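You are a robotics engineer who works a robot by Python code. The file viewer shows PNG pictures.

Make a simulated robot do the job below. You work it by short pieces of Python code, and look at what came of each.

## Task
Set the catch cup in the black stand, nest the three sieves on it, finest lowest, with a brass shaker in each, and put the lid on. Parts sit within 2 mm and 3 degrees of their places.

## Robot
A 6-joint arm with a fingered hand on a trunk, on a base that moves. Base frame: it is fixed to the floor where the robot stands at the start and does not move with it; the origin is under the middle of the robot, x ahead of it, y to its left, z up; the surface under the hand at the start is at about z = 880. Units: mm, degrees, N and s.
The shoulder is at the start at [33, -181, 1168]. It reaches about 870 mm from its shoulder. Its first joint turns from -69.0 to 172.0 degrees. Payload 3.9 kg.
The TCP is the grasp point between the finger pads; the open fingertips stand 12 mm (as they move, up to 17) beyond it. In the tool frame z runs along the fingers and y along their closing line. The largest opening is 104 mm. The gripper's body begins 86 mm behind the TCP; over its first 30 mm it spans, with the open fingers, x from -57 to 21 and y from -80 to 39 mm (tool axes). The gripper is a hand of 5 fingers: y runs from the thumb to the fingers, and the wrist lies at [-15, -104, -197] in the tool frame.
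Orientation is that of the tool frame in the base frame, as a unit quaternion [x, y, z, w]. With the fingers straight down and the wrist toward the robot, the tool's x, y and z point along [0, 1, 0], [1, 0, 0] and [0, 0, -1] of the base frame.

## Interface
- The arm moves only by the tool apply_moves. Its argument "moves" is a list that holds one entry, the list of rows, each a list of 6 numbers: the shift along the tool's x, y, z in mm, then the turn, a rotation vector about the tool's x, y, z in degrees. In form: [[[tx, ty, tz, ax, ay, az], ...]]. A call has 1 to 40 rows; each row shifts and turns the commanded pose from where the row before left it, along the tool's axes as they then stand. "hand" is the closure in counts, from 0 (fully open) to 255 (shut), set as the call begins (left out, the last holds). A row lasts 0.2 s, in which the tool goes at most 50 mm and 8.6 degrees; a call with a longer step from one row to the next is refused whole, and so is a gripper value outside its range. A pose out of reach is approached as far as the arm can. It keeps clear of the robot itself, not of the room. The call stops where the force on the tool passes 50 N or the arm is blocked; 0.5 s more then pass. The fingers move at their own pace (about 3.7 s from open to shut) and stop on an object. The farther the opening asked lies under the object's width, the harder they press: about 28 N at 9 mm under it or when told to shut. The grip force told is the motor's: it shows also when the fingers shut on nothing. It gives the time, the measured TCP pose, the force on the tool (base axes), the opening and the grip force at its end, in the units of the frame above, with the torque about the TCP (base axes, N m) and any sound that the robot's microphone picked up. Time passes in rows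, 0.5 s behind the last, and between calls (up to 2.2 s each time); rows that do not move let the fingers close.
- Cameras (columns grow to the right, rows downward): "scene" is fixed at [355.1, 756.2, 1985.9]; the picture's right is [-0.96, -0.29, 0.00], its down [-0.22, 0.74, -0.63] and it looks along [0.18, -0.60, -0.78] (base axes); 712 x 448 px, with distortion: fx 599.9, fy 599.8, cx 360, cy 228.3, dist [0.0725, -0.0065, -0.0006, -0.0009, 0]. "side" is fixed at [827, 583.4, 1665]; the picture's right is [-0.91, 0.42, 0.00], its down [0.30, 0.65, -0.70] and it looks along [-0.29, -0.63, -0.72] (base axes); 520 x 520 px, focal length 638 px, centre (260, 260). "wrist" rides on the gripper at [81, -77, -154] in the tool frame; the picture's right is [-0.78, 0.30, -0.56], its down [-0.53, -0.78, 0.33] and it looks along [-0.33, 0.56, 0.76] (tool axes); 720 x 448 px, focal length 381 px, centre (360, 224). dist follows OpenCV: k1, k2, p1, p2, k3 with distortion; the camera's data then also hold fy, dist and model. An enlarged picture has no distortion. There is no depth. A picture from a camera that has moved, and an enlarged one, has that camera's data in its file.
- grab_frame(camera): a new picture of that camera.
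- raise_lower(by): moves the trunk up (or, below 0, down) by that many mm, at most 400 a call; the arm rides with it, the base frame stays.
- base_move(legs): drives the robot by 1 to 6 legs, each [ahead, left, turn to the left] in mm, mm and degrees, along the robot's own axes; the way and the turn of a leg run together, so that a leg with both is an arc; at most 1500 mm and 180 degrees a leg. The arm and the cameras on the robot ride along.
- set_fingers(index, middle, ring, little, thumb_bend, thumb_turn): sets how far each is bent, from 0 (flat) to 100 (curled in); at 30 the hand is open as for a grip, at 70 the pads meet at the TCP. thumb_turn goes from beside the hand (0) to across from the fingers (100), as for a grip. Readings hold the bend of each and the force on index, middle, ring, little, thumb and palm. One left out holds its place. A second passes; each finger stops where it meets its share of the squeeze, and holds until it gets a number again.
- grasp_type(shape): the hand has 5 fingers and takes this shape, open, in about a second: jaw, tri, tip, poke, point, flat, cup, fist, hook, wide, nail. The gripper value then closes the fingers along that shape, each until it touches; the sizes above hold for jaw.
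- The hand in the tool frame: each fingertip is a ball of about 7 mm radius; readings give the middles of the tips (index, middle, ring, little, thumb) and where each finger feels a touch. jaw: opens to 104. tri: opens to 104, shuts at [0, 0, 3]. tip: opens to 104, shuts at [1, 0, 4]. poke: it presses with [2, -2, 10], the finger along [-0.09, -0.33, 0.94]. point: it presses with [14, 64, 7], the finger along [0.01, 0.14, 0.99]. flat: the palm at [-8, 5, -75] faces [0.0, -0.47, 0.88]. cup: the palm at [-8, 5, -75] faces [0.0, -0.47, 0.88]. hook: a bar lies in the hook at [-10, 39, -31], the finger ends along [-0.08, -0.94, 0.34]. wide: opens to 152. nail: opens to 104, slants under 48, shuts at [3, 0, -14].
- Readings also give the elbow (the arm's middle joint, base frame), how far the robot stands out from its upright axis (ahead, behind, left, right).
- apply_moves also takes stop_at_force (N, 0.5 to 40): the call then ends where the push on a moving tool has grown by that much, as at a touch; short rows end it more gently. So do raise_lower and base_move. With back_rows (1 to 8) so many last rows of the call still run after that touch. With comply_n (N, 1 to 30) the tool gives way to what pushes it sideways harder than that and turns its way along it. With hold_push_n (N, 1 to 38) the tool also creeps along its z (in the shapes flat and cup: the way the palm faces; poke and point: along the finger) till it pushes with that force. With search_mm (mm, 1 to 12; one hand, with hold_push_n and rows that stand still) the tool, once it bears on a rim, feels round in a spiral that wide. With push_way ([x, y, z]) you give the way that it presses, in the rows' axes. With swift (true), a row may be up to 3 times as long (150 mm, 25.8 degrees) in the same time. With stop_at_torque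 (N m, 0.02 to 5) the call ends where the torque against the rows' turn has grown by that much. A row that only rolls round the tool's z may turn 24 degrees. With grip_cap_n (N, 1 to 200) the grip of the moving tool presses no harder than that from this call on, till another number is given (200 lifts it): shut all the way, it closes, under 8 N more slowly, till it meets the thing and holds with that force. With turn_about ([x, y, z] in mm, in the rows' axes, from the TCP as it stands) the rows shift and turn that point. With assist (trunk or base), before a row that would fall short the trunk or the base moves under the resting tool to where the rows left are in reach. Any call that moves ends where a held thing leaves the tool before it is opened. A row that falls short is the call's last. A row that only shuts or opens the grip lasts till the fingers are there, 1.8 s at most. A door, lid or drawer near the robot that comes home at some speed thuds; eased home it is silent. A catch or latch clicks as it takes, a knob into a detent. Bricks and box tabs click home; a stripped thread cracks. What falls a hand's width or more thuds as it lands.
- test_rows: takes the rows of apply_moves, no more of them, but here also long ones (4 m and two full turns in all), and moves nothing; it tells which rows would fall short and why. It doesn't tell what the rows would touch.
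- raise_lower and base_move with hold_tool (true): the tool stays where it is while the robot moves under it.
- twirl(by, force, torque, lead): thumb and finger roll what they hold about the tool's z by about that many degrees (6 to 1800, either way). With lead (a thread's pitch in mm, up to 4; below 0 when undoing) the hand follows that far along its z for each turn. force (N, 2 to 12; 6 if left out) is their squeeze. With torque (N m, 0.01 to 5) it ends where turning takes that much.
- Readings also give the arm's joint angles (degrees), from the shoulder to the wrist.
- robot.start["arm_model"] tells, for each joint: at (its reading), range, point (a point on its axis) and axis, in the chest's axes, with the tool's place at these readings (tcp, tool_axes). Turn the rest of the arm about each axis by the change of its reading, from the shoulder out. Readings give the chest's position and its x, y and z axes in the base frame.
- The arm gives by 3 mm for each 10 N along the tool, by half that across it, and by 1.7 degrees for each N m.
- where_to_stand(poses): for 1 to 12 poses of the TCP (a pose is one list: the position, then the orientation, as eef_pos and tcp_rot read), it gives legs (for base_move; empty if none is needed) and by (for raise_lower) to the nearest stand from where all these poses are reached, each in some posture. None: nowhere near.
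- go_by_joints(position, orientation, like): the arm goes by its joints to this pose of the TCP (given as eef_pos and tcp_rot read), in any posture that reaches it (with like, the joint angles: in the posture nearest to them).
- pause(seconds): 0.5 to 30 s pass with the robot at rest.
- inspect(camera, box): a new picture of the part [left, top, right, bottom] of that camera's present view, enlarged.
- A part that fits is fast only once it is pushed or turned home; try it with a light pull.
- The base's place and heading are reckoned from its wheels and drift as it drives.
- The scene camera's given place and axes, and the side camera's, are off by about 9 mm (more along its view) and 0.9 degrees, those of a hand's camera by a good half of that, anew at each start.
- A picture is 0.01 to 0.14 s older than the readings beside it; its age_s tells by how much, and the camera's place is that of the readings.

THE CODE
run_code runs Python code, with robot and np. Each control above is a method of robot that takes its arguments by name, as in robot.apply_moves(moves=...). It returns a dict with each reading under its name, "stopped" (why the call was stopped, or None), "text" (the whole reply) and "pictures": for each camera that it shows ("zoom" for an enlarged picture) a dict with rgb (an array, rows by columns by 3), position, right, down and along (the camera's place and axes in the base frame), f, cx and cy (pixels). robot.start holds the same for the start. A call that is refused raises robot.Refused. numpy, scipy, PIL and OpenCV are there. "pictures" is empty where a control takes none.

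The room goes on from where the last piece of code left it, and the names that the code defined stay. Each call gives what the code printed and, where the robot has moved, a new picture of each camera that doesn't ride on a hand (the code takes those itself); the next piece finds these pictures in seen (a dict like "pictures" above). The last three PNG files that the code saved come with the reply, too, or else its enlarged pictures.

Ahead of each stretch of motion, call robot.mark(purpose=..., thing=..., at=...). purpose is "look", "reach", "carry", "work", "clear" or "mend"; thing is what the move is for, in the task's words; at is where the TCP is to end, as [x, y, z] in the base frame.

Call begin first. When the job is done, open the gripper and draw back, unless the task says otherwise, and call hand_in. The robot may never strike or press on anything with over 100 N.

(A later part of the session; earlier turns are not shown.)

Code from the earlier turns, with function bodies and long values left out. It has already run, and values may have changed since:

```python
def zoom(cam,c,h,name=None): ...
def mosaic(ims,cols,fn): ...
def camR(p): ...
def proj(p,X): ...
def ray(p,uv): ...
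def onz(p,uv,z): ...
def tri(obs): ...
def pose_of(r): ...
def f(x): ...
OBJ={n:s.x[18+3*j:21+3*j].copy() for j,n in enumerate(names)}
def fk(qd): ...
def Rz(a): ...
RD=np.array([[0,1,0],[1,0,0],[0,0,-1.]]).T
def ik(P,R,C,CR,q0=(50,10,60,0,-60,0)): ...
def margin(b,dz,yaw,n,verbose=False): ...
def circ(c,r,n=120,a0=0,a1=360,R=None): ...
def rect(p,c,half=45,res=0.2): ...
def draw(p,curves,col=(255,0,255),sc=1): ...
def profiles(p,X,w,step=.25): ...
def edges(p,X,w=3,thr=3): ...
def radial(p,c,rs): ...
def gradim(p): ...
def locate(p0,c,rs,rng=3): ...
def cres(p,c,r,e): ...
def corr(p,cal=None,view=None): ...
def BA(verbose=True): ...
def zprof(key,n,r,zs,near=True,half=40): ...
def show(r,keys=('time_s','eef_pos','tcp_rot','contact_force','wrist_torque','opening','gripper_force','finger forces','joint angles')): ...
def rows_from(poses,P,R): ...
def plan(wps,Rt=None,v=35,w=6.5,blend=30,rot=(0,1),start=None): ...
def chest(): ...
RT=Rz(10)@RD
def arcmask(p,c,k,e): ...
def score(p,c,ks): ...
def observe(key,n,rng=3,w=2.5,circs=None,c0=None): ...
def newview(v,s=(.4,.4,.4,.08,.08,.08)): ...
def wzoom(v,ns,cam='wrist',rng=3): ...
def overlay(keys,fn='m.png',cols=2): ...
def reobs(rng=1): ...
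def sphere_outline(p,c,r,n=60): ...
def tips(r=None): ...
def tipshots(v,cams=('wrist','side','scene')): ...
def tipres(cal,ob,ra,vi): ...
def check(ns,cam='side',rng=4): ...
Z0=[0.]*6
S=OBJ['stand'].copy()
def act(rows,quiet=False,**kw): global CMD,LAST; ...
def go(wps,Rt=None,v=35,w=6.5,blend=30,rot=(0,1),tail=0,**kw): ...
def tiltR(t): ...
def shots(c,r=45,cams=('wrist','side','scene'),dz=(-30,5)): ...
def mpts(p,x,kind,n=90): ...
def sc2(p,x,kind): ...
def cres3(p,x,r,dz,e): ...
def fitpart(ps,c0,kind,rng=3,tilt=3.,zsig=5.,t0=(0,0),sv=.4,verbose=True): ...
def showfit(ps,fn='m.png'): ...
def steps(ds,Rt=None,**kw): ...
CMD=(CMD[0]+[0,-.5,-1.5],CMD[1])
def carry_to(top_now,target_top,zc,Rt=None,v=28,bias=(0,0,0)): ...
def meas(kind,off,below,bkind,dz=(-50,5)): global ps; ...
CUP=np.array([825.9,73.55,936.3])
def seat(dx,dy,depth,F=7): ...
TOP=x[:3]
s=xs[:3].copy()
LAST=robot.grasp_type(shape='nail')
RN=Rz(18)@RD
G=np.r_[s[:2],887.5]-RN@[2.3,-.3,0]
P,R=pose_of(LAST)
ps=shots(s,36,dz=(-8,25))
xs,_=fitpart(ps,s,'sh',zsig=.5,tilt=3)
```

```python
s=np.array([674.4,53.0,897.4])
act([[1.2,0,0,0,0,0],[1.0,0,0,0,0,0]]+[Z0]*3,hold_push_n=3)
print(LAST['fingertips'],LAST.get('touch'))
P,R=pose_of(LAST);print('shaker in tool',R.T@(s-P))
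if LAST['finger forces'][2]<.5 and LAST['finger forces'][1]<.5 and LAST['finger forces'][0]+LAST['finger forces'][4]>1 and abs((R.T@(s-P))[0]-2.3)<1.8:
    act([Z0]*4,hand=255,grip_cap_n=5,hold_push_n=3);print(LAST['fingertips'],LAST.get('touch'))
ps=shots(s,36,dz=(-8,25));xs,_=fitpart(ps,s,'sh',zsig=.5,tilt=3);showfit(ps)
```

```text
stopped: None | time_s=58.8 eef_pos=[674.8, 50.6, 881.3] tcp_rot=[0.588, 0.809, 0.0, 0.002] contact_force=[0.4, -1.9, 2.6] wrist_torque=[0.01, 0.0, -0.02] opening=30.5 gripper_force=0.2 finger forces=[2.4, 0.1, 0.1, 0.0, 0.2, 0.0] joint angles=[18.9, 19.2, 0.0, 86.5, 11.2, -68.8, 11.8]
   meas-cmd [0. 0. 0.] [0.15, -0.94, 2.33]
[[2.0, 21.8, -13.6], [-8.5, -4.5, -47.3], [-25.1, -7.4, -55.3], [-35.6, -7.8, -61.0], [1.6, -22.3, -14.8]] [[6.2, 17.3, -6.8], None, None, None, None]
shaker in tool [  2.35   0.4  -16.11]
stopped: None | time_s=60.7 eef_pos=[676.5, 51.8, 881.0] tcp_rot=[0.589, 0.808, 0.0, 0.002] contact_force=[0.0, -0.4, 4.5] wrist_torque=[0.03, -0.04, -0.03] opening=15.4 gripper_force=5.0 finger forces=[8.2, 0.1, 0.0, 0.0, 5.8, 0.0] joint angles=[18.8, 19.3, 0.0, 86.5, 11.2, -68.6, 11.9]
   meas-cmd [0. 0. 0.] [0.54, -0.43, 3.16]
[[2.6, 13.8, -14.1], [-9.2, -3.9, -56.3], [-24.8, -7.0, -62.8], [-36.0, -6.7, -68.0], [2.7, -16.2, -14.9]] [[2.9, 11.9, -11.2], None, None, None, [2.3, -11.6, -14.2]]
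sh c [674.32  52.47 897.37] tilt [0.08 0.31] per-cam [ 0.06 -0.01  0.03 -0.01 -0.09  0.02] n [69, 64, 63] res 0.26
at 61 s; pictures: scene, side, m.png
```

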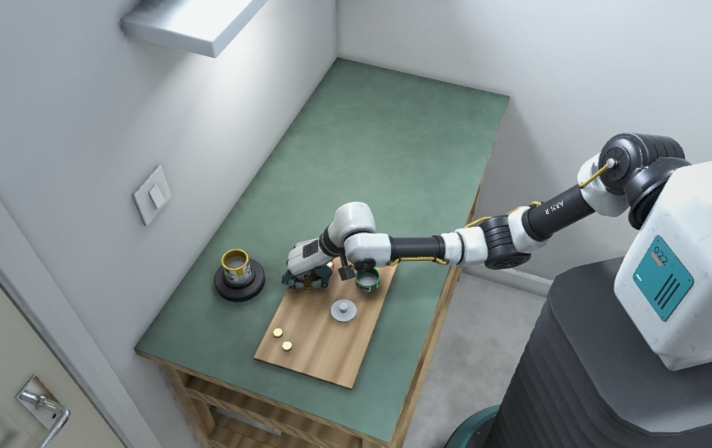

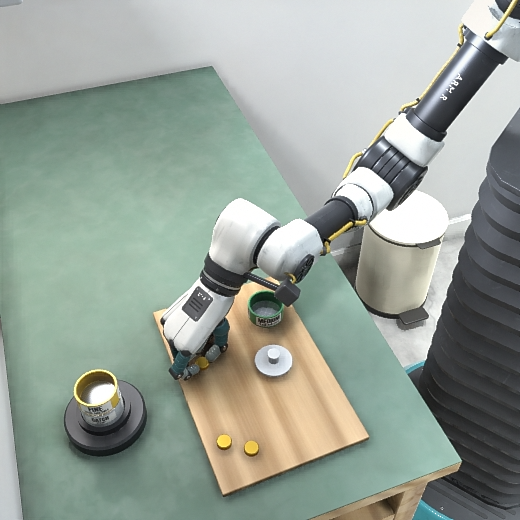

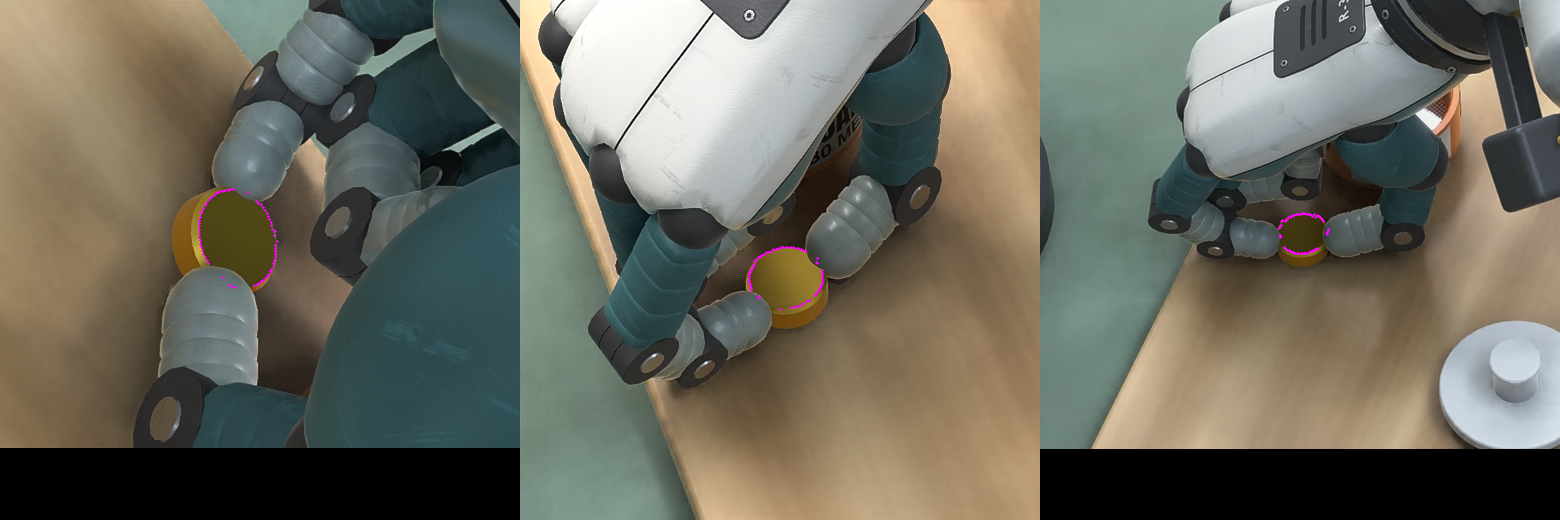

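```python
P,R=pose_of(LAST);off=xs[:3]-P;print(off)
def carry_shaker():
    global ps,xs
    G=np.r_[(TOP-off)[:2],TOP[2]+1]
    robot.mark(purpose='carry',thing='brass shaker',at=list(G-[0,0,5]))
    steps([(0,0,5),(0,0,8),(0,0,8),(0,0,8)])
    if not LAST['stopped'] and LAST['opening']>11 and LAST['finger forces'][4]>2:
        zc=G[2]+20
        go([(CMD[0][0],CMD[0][1],zc),(G[0],G[1],zc),G],None,v=24,blend=35,tail=3)
    P,R=pose_of(LAST);print(LAST['fingertips'],LAST.get('touch'))
    ps=shots(P+off,36,dz=(-25,15));xs,_=fitpart(ps,P+off,'sh',zsig=1.5,tilt=5);showfit(ps);print(xs[:3]-TOP)
carry_shaker()
```

```text
[-2.18  0.67 16.37]
stopped: None | time_s=61.9 eef_pos=[674.9, 52.6, 908.4] tcp_rot=[0.588, 0.809, -0.001, 0.001] contact_force=[-0.4, 0.3, -0.7] wrist_torque=[-0.03, 0.02, -0.01] opening=15.3 gripper_force=3.2 finger forces=[2.9, 0.1, 0.0, 0.0, 2.9, 0.1] joint angles=[19.7, 20.2, 0.0, 90.3, 12.0, -73.4, 12.5]
   meas-cmd [-1.6  0.8 -1.6] None
stopped: None | time_s=65.4 eef_pos=[828.9, 72.3, 959.0] tcp_rot=[0.588, 0.809, 0.0, -0.001] contact_force=[-0.6, -0.7, -0.7] wrist_torque=[-0.01, 0.02, 0.0] opening=14.2 gripper_force=4.8 finger forces=[5.4, 0.0, 0.1, 0.1, 5.3, 0.1] joint angles=[60.7, 18.0, 0.0, 31.0, 10.7, -55.3, -3.4]
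   meas-cmd [ 0.24 -0.2  -2.33] [0.05, -0.09, 0.09]
[[2.7, 14.2, -12.9], [-9.1, -3.1, -57.1], [-24.7, -5.6, -63.4], [-37.1, -6.6, -69.5], [3.3, -15.9, -15.2]] [[1.6, 9.1, -12.3], None, None, None, [1.8, -11.0, -12.0]]
sh c [827.99  72.53 973.33] tilt [-0.86 -1.71] per-cam [ 0.25 -1.1  -0.27  0.63  0.02  0.47] n [62, 67, 52] res 0.25
[ 1.52 -0.63 13.01]
at 65 s; pictures: scene, side, m.png
```

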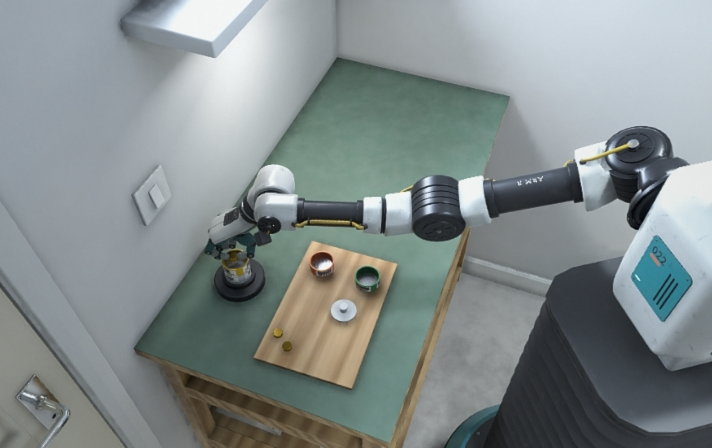

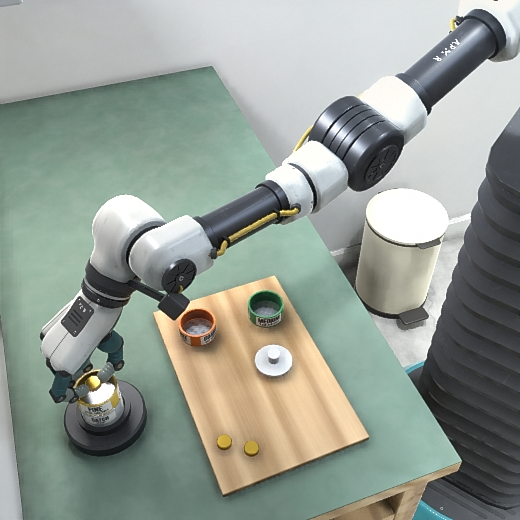

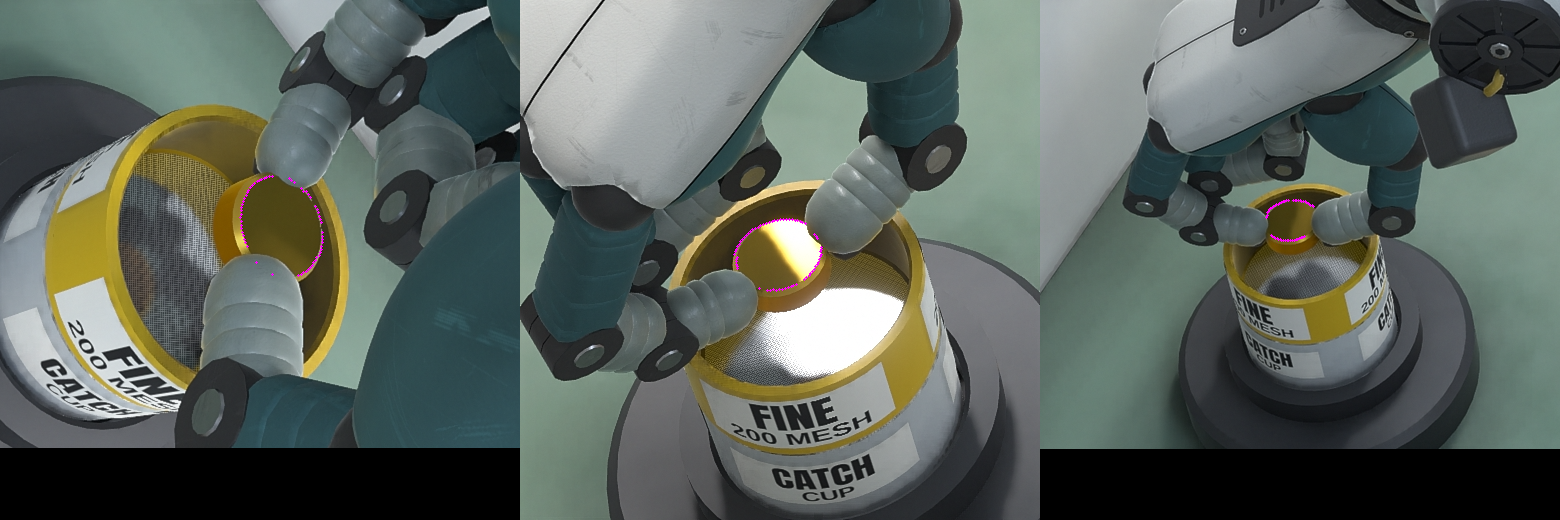

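```python
steps([(-.5,0,-2),(-.5,0,-1.5),(0,0,-.7)],stop_at_force=2.5)
robot.mark(purpose='clear',thing='brass shaker',at=list(CMD[0]+[0,0,30]))
act([Z0]*1,hand=185)
ps=shots(TOP,36,dz=(-25,15));showfit(ps)
```

```text
stopped: None | time_s=66.4 eef_pos=[826.9, 71.4, 956.3] tcp_rot=[0.588, 0.809, 0.0, -0.001] contact_force=[0.8, -0.5, -0.8] wrist_torque=[0.0, 0.04, -0.01] opening=14.2 gripper_force=5.0 finger forces=[5.4, 0.0, 0.0, 0.0, 5.2, 0.0] joint angles=[59.5, 18.1, 0.0, 32.8, 10.9, -56.0, -3.1]
   meas-cmd [-0.76 -1.1  -0.83] None
stopped: None | time_s=67.8 eef_pos=[827.1, 71.1, 956.6] tcp_rot=[0.588, 0.809, 0.001, -0.001] contact_force=[0.0, 0.0, 0.1] wrist_torque=[0.0, -0.02, 0.01] opening=29.2 gripper_force=0.0 finger forces=[0.0, 0.0, 0.1, 0.1, 0.0, 0.1] joint angles=[59.5, 18.1, 0.0, 32.7, 10.9, -55.9, -3.1]
   meas-cmd [-0.56 -1.4  -0.53] [-0.1, 0.14, -0.03]
at 68 s; pictures: scene, side, m.png
```

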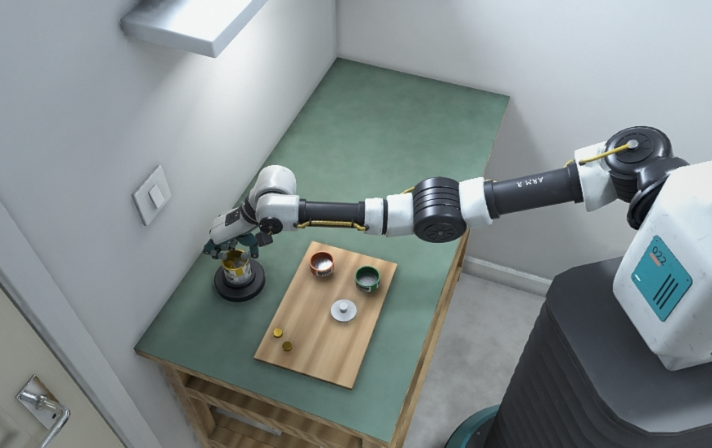

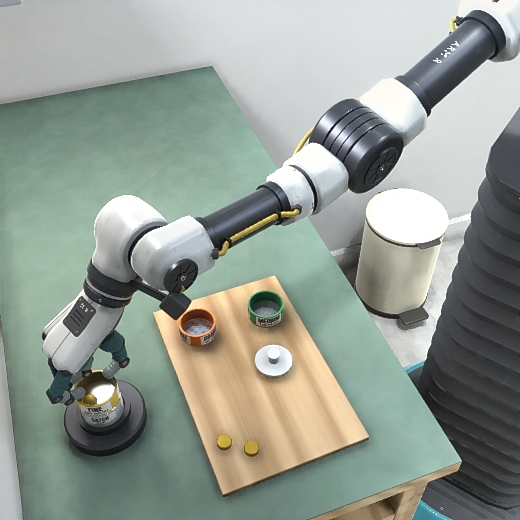

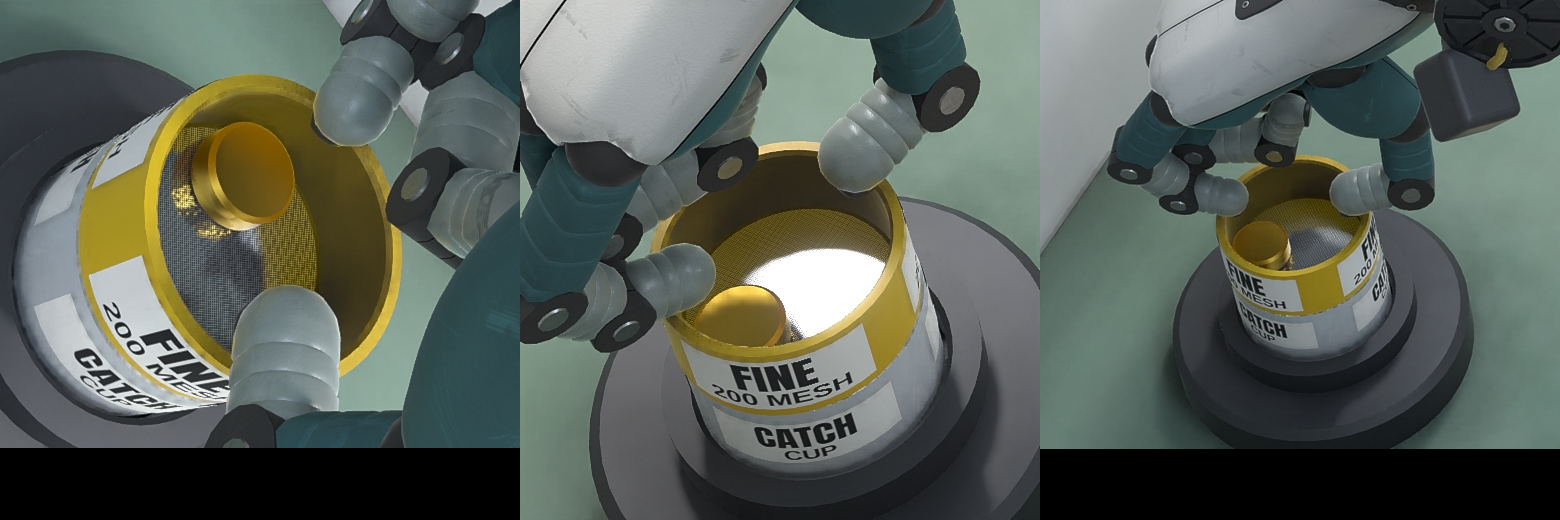

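```python
X=onz(ps[0],(355,172),TOP[2]-13.5)[0];xs,_=fitpart(ps,X,'sh',zsig=1.5,tilt=5);print(xs[:3]-TOP)
M=OBJ['med'];C,CR=chest()
wps=[(CMD[0][0],CMD[0][1],990),(M[0]+40,M[1]+10,985),(M[0]+.5,M[1],950)]
print(ik(wps[-1],RT,C,CR))
t=robot.test_rows(moves=[plan(wps+[(M[0],M[1],912)],RT,start=CMD)])['text'];print(t)
if t.startswith('every'):
    robot.mark(purpose='reach',thing='medium sieve',at=[M[0],M[1],912])
    go(wps,RT,v=32,blend=22,hand=150)
    LAST=robot.grasp_type(shape='tri');show(LAST)
    ps=shots(M,40);xf,_=fitpart(ps,M,'sieve',rng=4,zsig=.2);showfit(ps)
    x,_=fitpart(shots(TOP,40,cams=('side','scene')),TOP,'rim',zsig=.2);TOP=x[:3]
```

```text
sh c [839.17  79.43 947.84] tilt [ 0.31 -1.69] per-cam [ 0.12 -0.71 -0.41  0.27  0.29  0.44] n [84, 67, 71] res 0.28
[ 12.7    6.26 -12.48]
(array([ -2.61,  27.99, 123.49,   9.95, -85.73,  32.98]), np.float64(7.0205312851921884e-12))
every row is in reach
fingertips at the last pose, as now bent (base frame): [[570.0, 14.0, 925.0], [547.0, -2.0, 959.0], [546.0, -18.0, 968.0], [548.0, -29.0, 975.0], [527.0, 6.0, 926.0]]
stopped: None | time_s=71.3 eef_pos=[548.4, 10.4, 948.0] tcp_rot=[0.639, 0.769, 0.002, 0.001] contact_force=[-0.1, 0.2, -0.8] wrist_torque=[0.02, 0.0, 0.0] opening=43.3 gripper_force=0.1 finger forces=[0.0, 0.1, 0.1, 0.0, 0.1, 0.1] joint angles=[-2.7, 27.3, 0.0, 123.9, 9.5, -85.8, 32.3]
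   meas-cmd [-2.43  1.5  -2.  ] None
stopped: None | time_s=72.2 eef_pos=[548.8, 10.4, 947.6] tcp_rot=[0.639, 0.769, 0.002, 0.001] contact_force=[-0.7, 0.1, -0.1] wrist_torque=[0.04, -0.03, 0.03] opening=98.3 gripper_force=0.2 finger forces=[0.0, 0.0, 0.1, 0.1, 0.0, 0.1] joint angles=[-2.7, 27.4, 0.0, 123.8, 9.6, -85.6, 32.3]
sieve c [550.49   9.4  919.86] tilt [ 0.   -0.17] per-cam [ 0.33  0.37 -0.06 -0.19 -0.28 -0.18] n [88, 48, 29, 85, 48, 32, 85, 47, 33] res 0.23
rim c [826.85  73.68 960.34] tilt [-0.09 -0.01] per-cam [-0.03 -0.03  0.03  0.03] n [90, 48, 89, 47] res 0.03
at 72 s; pictures: scene, side, m.png
```

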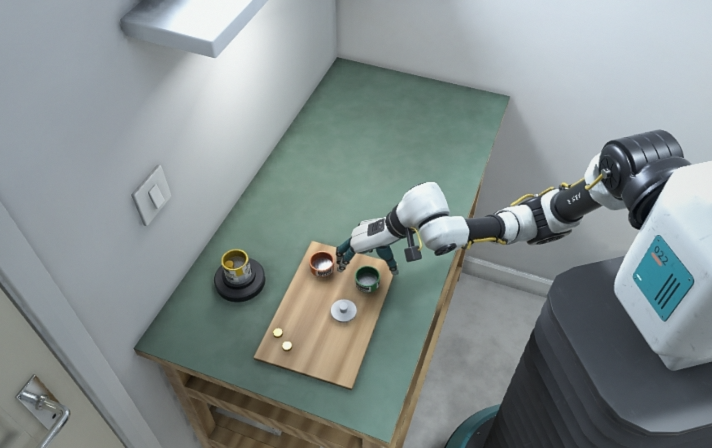

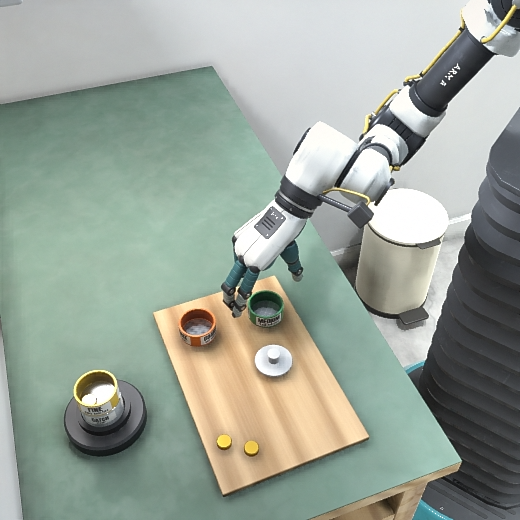

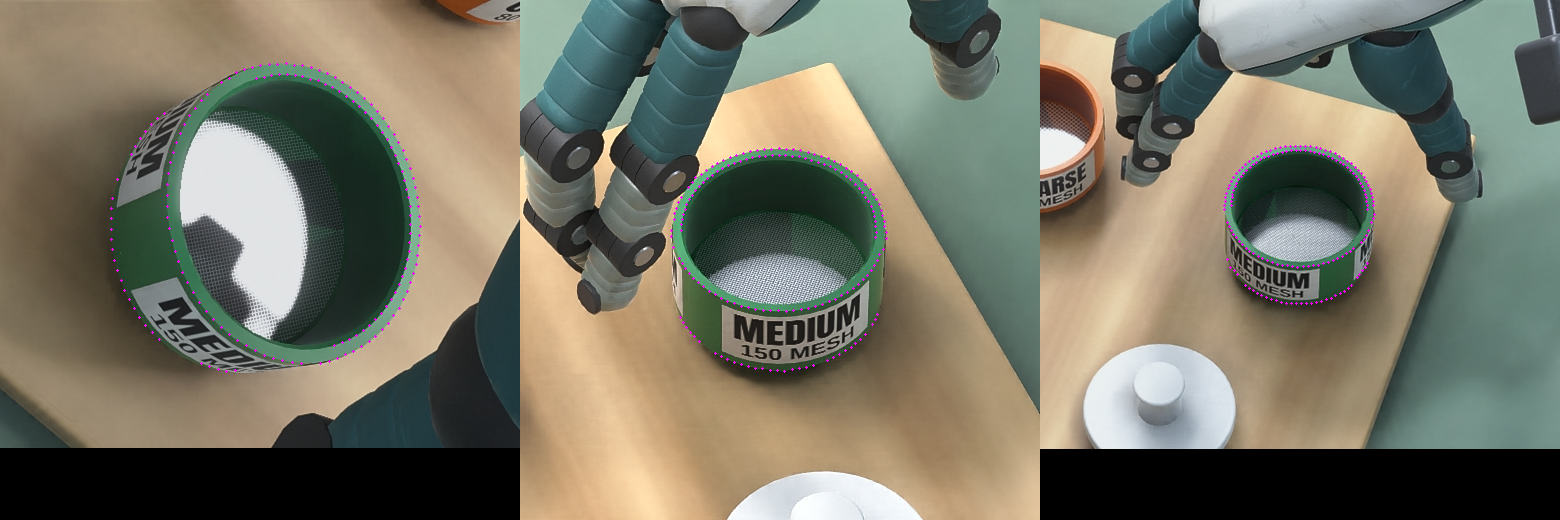

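```python
def grasp_sieve(M,Rt,k=.5):
    global ps
    P,R=pose_of(LAST);d=np.r_[(M[:2]+Rt[:2,1]*.8-P[:2])*k,912.3-P[2]]
    go([CMD[0]+d],Rt,v=12,hand=80)
    P,R=pose_of(LAST);print('sieve in tool',R.T@(M-P))
    if LAST['stopped'] or np.linalg.norm((M-P)[:2])>4: return None
    act([Z0]*4,hand=255,grip_cap_n=12)
    ps=shots(M,40);xf,_=fitpart(ps,M,'sieve',rng=4,zsig=.2);showfit(ps);print(LAST['fingertips'],LAST.get('touch'))
    return xf
M=np.array([550.5,9.2,919.4])
xf=grasp_sieve(M,RT)
if xf is not None and min(LAST['finger forces'][:2])>2 and np.linalg.norm(xf[3:])<2.5:
    robot.mark(purpose='carry',thing='medium sieve',at=[827,74,977])
    off=carry_to(xf[:3],TOP+[-.5,.1,35],1002,RT)
    x=meas('sieve',off,TOP,'cupnear')
```

```text
stopped: None | time_s=73.8 eef_pos=[550.8, 7.5, 913.2] tcp_rot=[0.639, 0.769, 0.002, 0.001] contact_force=[0.0, -0.1, 0.0] wrist_torque=[-0.01, 0.01, 0.01] opening=72.0 gripper_force=0.0 finger forces=[0.1, 0.1, 0.0, 0.0, 0.1, 0.1] joint angles=[-4.9, 25.5, 0.0, 119.2, 7.5, -79.2, 31.2]
   meas-cmd [-1.27 -0.87 -1.5 ] None
sieve in tool [ 1.73  0.04 -6.2 ]
stopped: None | time_s=75.9 eef_pos=[551.6, 7.0, 910.7] tcp_rot=[0.639, 0.769, 0.002, 0.001] contact_force=[-1.0, -0.4, -0.2] wrist_torque=[0.03, 0.01, -0.01] opening=45.1 gripper_force=12.1 finger forces=[5.9, 5.7, 0.1, 0.0, 11.9, 0.0] joint angles=[-5.0, 25.4, 0.0, 119.1, 7.5, -79.1, 31.2]
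   meas-cmd [-0.47 -1.37 -4.  ] [0.08, -0.11, 0.04]
sieve c [549.39   8.79 919.67] tilt [-0.44 -0.16] per-cam [ 0.36 -0.08 -0.18  0.04 -0.18  0.03] n [68, 47, 25, 69, 32, 25, 77, 47, 35] res 0.21
[[9.4, 30.5, 3.7], [-9.1, 28.1, 4.5], [-24.9, -7.5, -63.5], [-35.8, -6.8, -69.0], [-0.3, -34.0, 2.6]] [[7.3, 24.6, 3.9], [-7.6, 22.8, 4.1], None, None, [0.1, -29.3, 2.3]]
stopped: None | time_s=79.8 eef_pos=[829.4, 72.9, 985.0] tcp_rot=[0.641, 0.767, 0.001, -0.001] contact_force=[0.7, 0.9, -1.4] wrist_torque=[0.02, -0.01, -0.03] opening=45.1 gripper_force=11.7 finger forces=[5.9, 5.7, 0.0, 0.1, 11.8, 0.1] joint angles=[59.9, 17.0, 0.0, 36.5, 4.1, -60.1, 7.7]
   meas-cmd [ 0.89  0.95 -1.37] [0.19, -0.16, -0.32]
sieve c [827.4   75.36 993.59] tilt [-0.22  0.11] per-cam [-0.87 -0.52  0.55  0.25  0.33  0.27] n [74, 45, 23, 84, 48, 35, 78, 38, 33] res 0.23
cupnear c [825.65  73.86 960.32] tilt [ 0. -0.] per-cam [-1.04  0.07  1.12 -0.27 -0.08  0.2 ] n [25, 38, 28] res 0.25
foot - below per cam
 [[1.85 0.79 3.27]
 [1.12 1.9  3.27]
 [2.1  1.44 3.27]] 
foot - known [0.49 1.56 3.25]
at 80 s; pictures: scene, side, m.png
```

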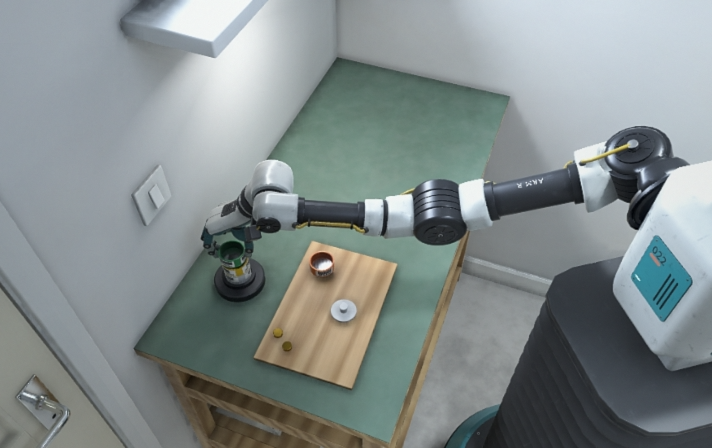

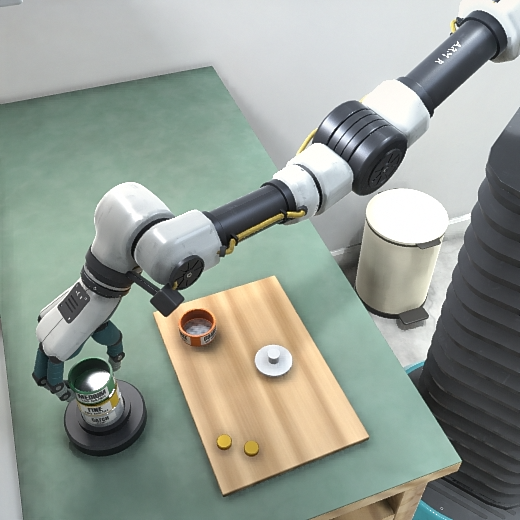

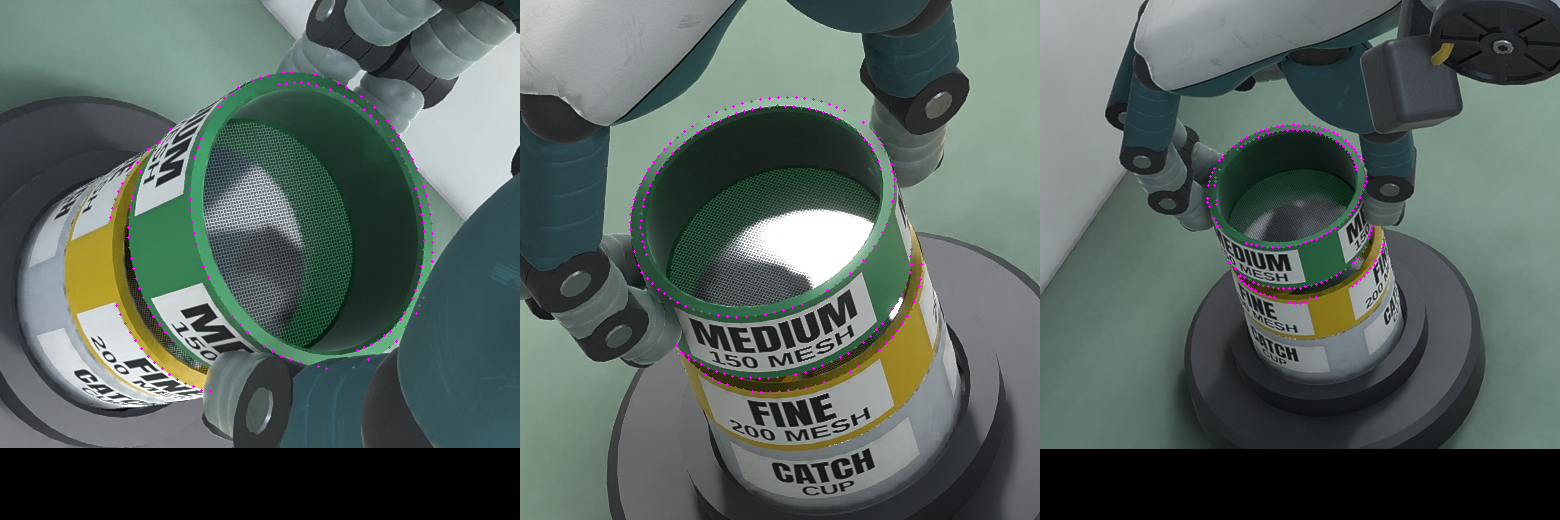

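```python
P,R=pose_of(LAST);off=x[:3]-P
steps([(-.5,-.7,-.4),(-.3,-.4,-.4),(0,0,0)])
x=meas('sieve',off,TOP,'cupnear')
```

```text
stopped: None | time_s=81.1 eef_pos=[826.4, 72.3, 985.5] tcp_rot=[0.641, 0.767, 0.0, -0.001] contact_force=[-0.3, 0.5, -0.5] wrist_torque=[0.02, 0.02, 0.02] opening=45.1 gripper_force=12.0 finger forces=[6.2, 5.5, 0.1, 0.0, 11.9, 0.0] joint angles=[58.6, 17.2, 0.0, 38.8, 4.3, -61.2, 8.0]
   meas-cmd [-1.31  1.45 -0.07] None
sieve c [825.21  74.53 992.89] tilt [-0.26  0.16] per-cam [-0.13 -0.12  0.57  0.15 -0.44 -0.03] n [71, 46, 28, 83, 48, 34, 75, 44, 31] res 0.04
cupnear c [826.98  73.71 960.35] tilt [0. 0.] per-cam [ 0.2   0.19 -0.16 -0.11 -0.04 -0.08] n [31, 38, 37] res 0.04
foot - below per cam
 [[-2.19  0.37  2.53]
 [-1.13  0.94  2.53]
 [-2.26  0.73  2.53]] 
foot - known [-1.73  0.72  2.54]
at 81 s; pictures: scene, side, m.png
```

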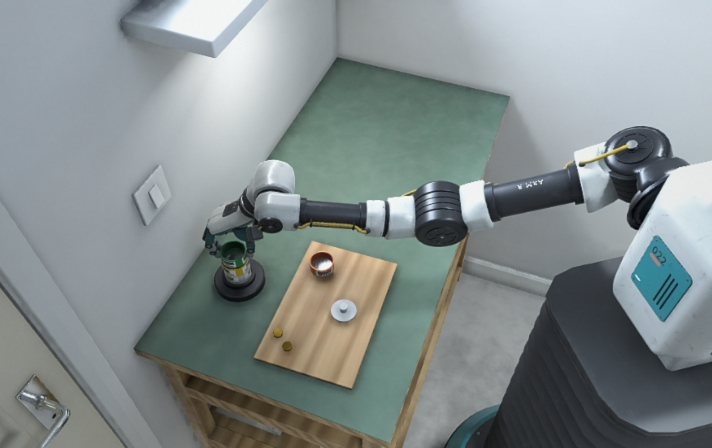

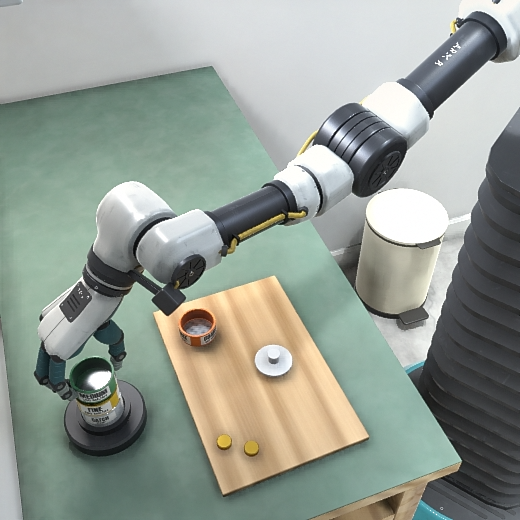

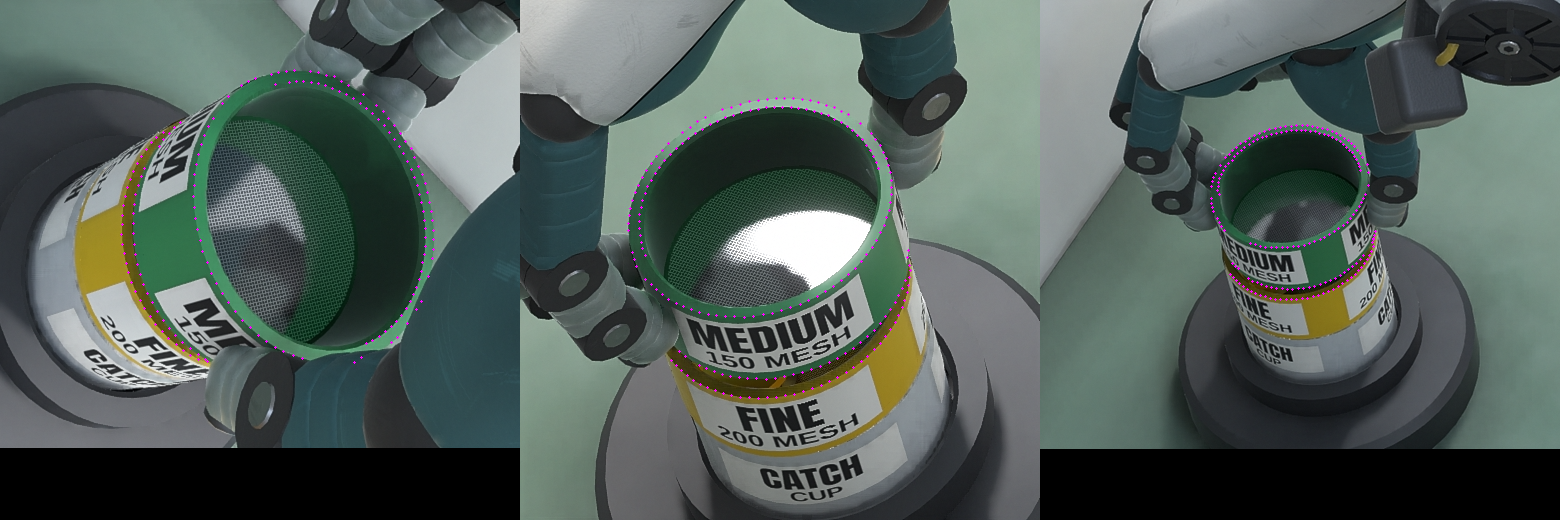

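```python
steps([(0,-.2,-.7),(0,-.1,-.8),(-.2,0,-1.2),(-.3,0,-2),(-.2,0,-2),(0,0,-2),(0,0,-1.2),(0,0,-.7),(0,0,0),(0,0,0)],stop_at_force=7)
def seated():
    global ps,x
    P,R=pose_of(LAST);ps=shots(P+off,40,dz=(-50,5));x,_=fitpart(ps,P+off,'rim',zsig=1.5);print('vs below',x[:3]-TOP,'vs stand',x[:3]-S);showfit(ps)
seated()
```

```text
stopped: None | time_s=83.3 eef_pos=[826.1, 70.7, 975.8] tcp_rot=[0.641, 0.767, 0.002, -0.001] contact_force=[0.3, 0.7, 2.9] wrist_torque=[0.01, 0.0, 0.02] opening=45.2 gripper_force=12.0 finger forces=[6.2, 5.4, 0.0, 0.1, 12.4, 0.1] joint angles=[58.4, 17.2, 0.0, 37.4, 4.5, -59.5, 7.8]
   meas-cmd [-0.91  0.15  0.83] [-0.78, 0.86, 3.82]
rim c [824.75  72.96 984.38] tilt [0.09 0.07] per-cam [ 0.01  0.02 -0.   -0.05 -0.01  0.03] n [74, 45, 80, 48, 76, 41] res 0.2
vs below [-2.1  -0.72 24.04] vs stand [-0.71 -1.06 72.98]
at 83 s; pictures: scene, side, m.png
```

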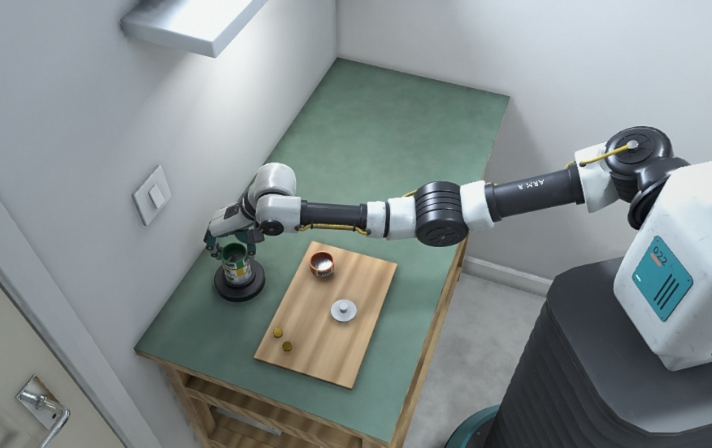

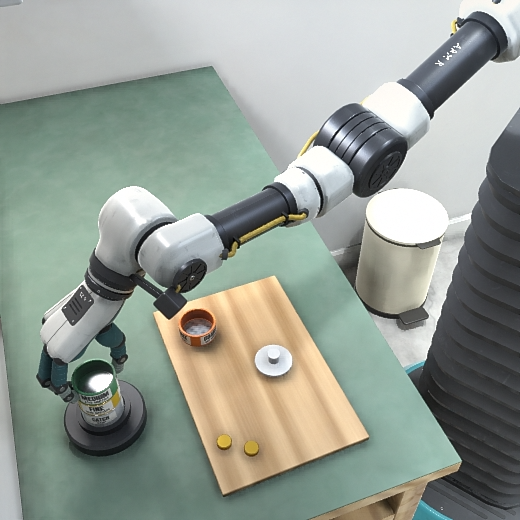

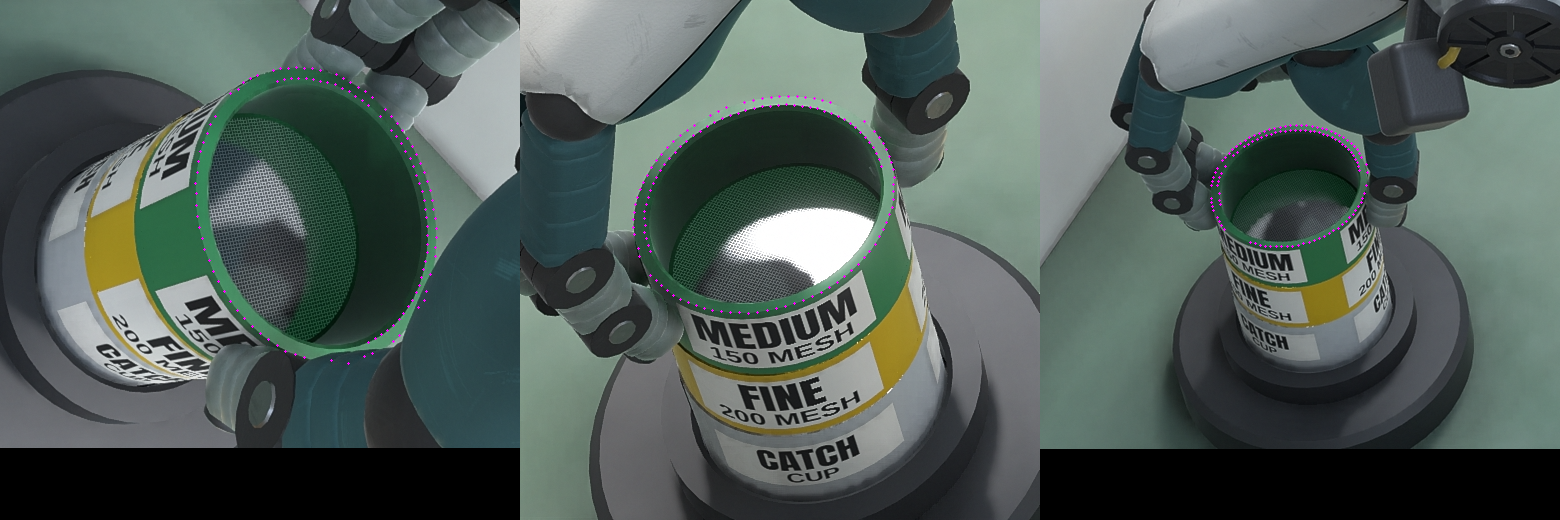

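```python
TOPS=[CUP.copy(),TOP.copy()];TOP=x[:3].copy()
def to_shaker(s,thing):
    global LAST,TOP,ps,xs
    robot.mark(purpose='clear',thing=thing,at=list(CMD[0]+[0,0,40]))
    act([Z0]*2,hand=65)
    G=np.r_[s[:2],925]-RT@[2.4,-.5,0]
    robot.mark(purpose='reach',thing='brass shaker',at=[G[0],G[1],881])
    P=CMD[0];zc=TOP[2]+34
    go([(P[0],P[1],zc),(P[0]*.2+G[0]*.8,P[1]*.2+G[1]*.8,zc),(G[0],G[1],960),G],RT,v=30,blend=20)
    LAST=robot.grasp_type(shape='nail');show(LAST)
    ps=shots(s,36,dz=(-8,25));xs,_=fitpart(ps,s,'sh',zsig=.1,tilt=.05);showfit(ps)
    ps=shots(TOP,40,dz=(-70,5),cams=('side','scene'));x,_=fitpart(ps,TOP,'rim',zsig=.2);TOP=x[:3];showfit(ps,'m2.png')
to_shaker(OBJ['s2'],'medium sieve')
```

```text
stopped: None | time_s=84.7 eef_pos=[827.3, 69.9, 974.1] tcp_rot=[0.641, 0.767, 0.001, -0.001] contact_force=[-0.2, -0.6, 0.2] wrist_torque=[-0.02, 0.03, 0.01] opening=79.6 gripper_force=0.0 finger forces=[0.0, 0.0, 0.0, 0.0, 0.1, 0.0] joint angles=[58.2, 17.2, 0.0, 37.5, 4.5, -59.5, 7.9]
   meas-cmd [ 0.29 -0.65 -0.87] [-0.25, 0.24, 1.1]
stopped: None | time_s=87.7 eef_pos=[692.9, 176.3, 924.8] tcp_rot=[0.641, 0.767, 0.001, -0.001] contact_force=[-0.4, 0.6, 0.5] wrist_torque=[-0.02, 0.01, 0.03] opening=79.2 gripper_force=0.0 finger forces=[0.0, 0.0, 0.0, 0.0, 0.1, 0.1] joint angles=[34.4, 2.0, 0.0, 73.2, -10.6, -72.1, 20.0]
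   meas-cmd [-2.81 -3.2  -0.2 ] None
stopped: None | time_s=88.6 eef_pos=[692.9, 176.3, 924.9] tcp_rot=[0.641, 0.767, 0.001, -0.001] contact_force=[-0.6, -0.3, -0.6] wrist_torque=[-0.04, -0.02, 0.0] opening=97.8 gripper_force=0.0 finger forces=[0.1, 0.0, 0.0, 0.1, 0.0, 0.0] joint angles=[34.4, 2.0, 0.0, 73.2, -10.6, -72.1, 20.0]
sh c [694.75 181.46 897.39] tilt [-0.   -0.01] per-cam [-0.18 -0.58  0.    0.31  0.18  0.27] n [78, 90, 80] res 0.24
rim c [824.57  73.07 984.39] tilt [-0.05  0.  ] per-cam [-0.02 -0.03  0.02  0.03] n [90, 48, 87, 47] res 0.02
at 90 s; pictures: scene, side, m.png, m2.png
```

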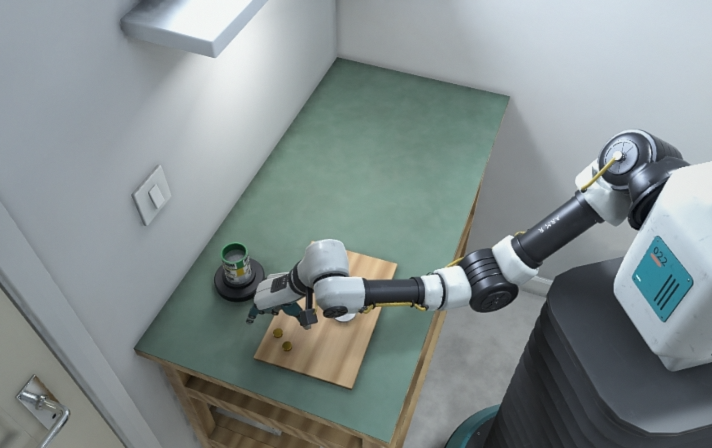

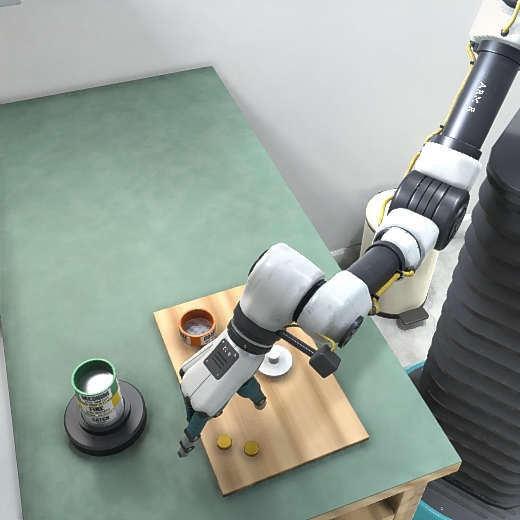

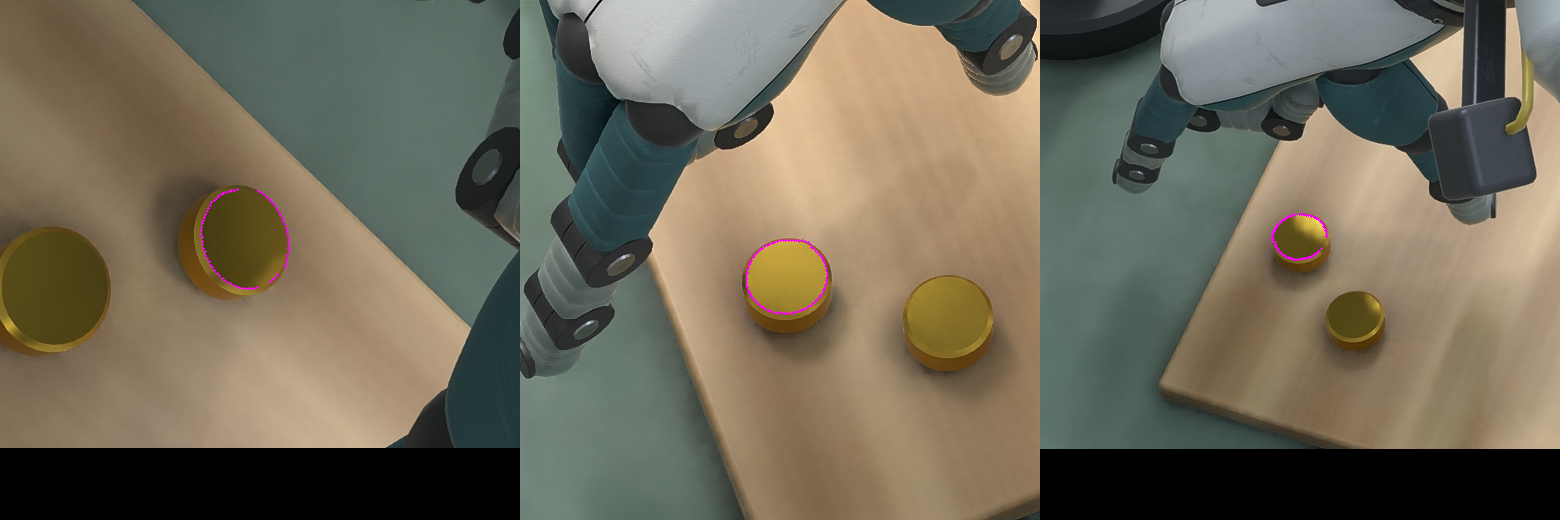

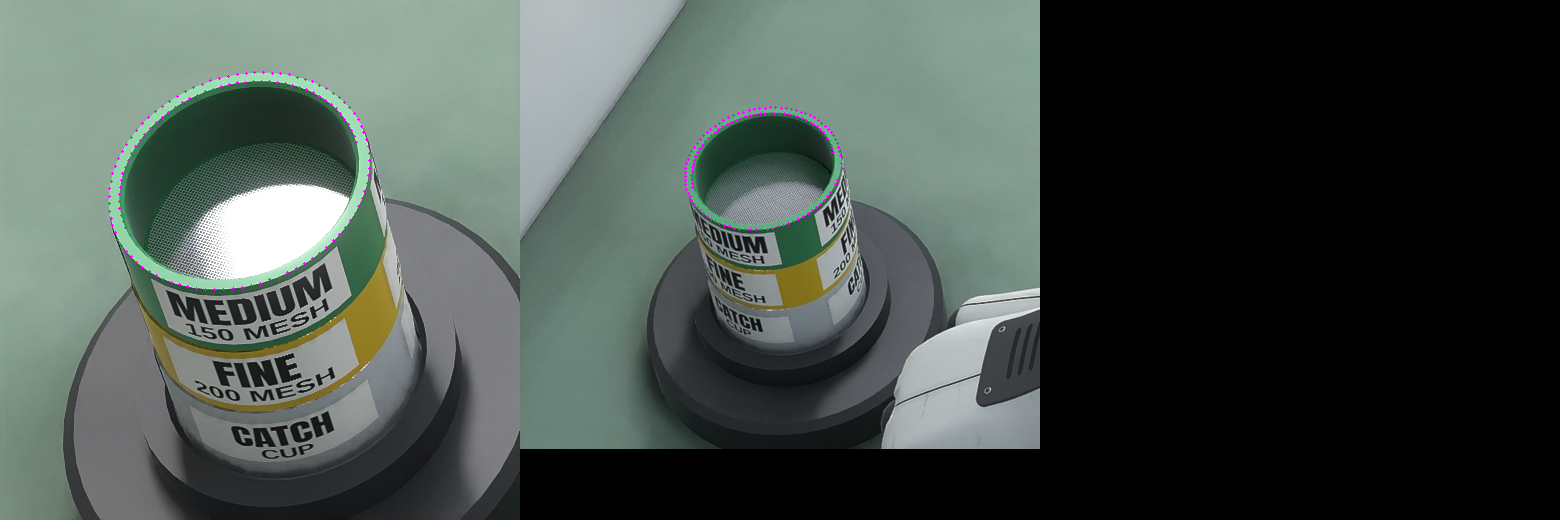

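```python
s=np.array([694.8,181.6,897.4])
pp=shots(OBJ['s2'],36,dz=(-8,25),cams=('scene',))[0]
a,b=onz(pp,[(336,140),(216,383)],888.5);d=(b-a)/np.linalg.norm(b-a);edge=np.linalg.norm(np.cross(s-a,d));print('edge distance',edge)
def down_to_shaker(s,k=.65):
    P,R=pose_of(LAST);G=np.r_[s[:2],P[2]]-R@[2.4,-.5,0];d=(G-P)*k;dz=P[2]-906
    steps([(d[0]/9,d[1]/9,-dz/9)]*9+[(0,0,-4),(0,0,-6),(0,0,-6),(0,0,-4),(0,0,-2)],hand=180,stop_at_force=3)
    P,R=pose_of(LAST);e=R.T@(s-P);print('shaker in tool',e,LAST['fingertips'])
    return e
def pinch_shaker(s,e):
    global ps,xs,off
    dx=(e[0]-2.4)*.6 if abs(e[0]-2.4)>.8 else 0;dy=(e[1]+.5)*.5 if abs(e[1]+.5)>1.5 else 0
    act([[dx,dy,1,0,0,0]]+[Z0]*4,hold_push_n=3)
    P,R=pose_of(LAST);e=R.T@(s-P);print('shaker in tool',e,LAST.get('touch'));ok=False
    if LAST['finger forces'][0]+LAST['finger forces'][4]>.8 and abs(e[0]-2.4)<1.8 and P[2]<883:
        act([Z0]*4,hand=255,grip_cap_n=5,hold_push_n=3);print(LAST['fingertips'],LAST.get('touch'));ok=True
    ps=shots(s,36,dz=(-8,25));xs,_=fitpart(ps,s,'sh',zsig=.5,tilt=3);showfit(ps)
    P,R=pose_of(LAST);off=xs[:3]-P;print('off',off,R.T@off)
    return ok
if edge>25:
    e=down_to_shaker(s)
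    if not LAST['stopped']: pinch_shaker(s,e)
```

```text
edge distance 27.204159947224927
stopped: None | time_s=95.0 eef_pos=[695.0, 180.9, 883.2] tcp_rot=[0.641, 0.767, 0.001, -0.002] contact_force=[0.4, -0.4, 0.5] wrist_torque=[0.0, 0.03, 0.0] opening=31.0 gripper_force=0.0 finger forces=[0.0, 0.0, 0.1, 0.0, 0.0, 0.1] joint angles=[33.6, 1.4, 0.0, 66.5, -11.8, -64.9, 21.8]
   meas-cmd [-2.54 -0.57 -0.9 ] None
shaker in tool [  0.79  -0.09 -14.2 ] [[1.8, 23.3, -13.5], [-8.8, -4.6, -46.4], [-25.5, -6.7, -55.2], [-37.5, -8.0, -60.5], [2.3, -22.6, -15.4]]
stopped: None | time_s=96.2 eef_pos=[695.1, 180.0, 881.6] tcp_rot=[0.642, 0.766, 0.002, -0.001] contact_force=[-0.2, 0.6, 3.1] wrist_torque=[0.01, -0.07, 0.01] opening=31.0 gripper_force=0.1 finger forces=[3.3, 0.0, 0.1, 0.0, 0.2, 0.1] joint angles=[33.5, 1.6, 0.0, 66.2, -11.7, -64.2, 21.9]
   meas-cmd [0. 0. 0.] [0.74, 0.96, 2.52]
shaker in tool [  1.69   0.01 -15.79] [[5.7, 17.9, -7.7], None, None, None, None]
stopped: None | time_s=98.2 eef_pos=[693.4, 180.2, 880.9] tcp_rot=[0.643, 0.766, 0.002, -0.001] contact_force=[-0.2, -1.3, 3.4] wrist_torque=[0.07, -0.07, -0.05] opening=16.2 gripper_force=5.3 finger forces=[7.5, 0.0, 0.1, 0.0, 5.3, 0.1] joint angles=[33.5, 1.6, 0.0, 66.2, -11.7, -64.2, 21.9]
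   meas-cmd [0. 0. 0.] [0.52, -0.52, 2.6]
[[2.9, 15.2, -14.0], [-10.0, -3.8, -55.1], [-24.7, -7.1, -61.4], [-36.0, -7.8, -67.5], [2.9, -16.1, -15.8]] [[4.2, 13.0, -11.6], None, None, None, [3.5, -9.6, -13.9]]
sh c [694.8  182.06 897.8 ] tilt [0.09 0.2 ] per-cam [ 0.35 -0.7  -0.25  0.35 -0.1   0.35] n [67, 64, 64] res 0.25
off [ 1.4   1.86 16.9 ] [  1.66   1.73 -16.89]
at 98 s; pictures: scene, side, m.png
```

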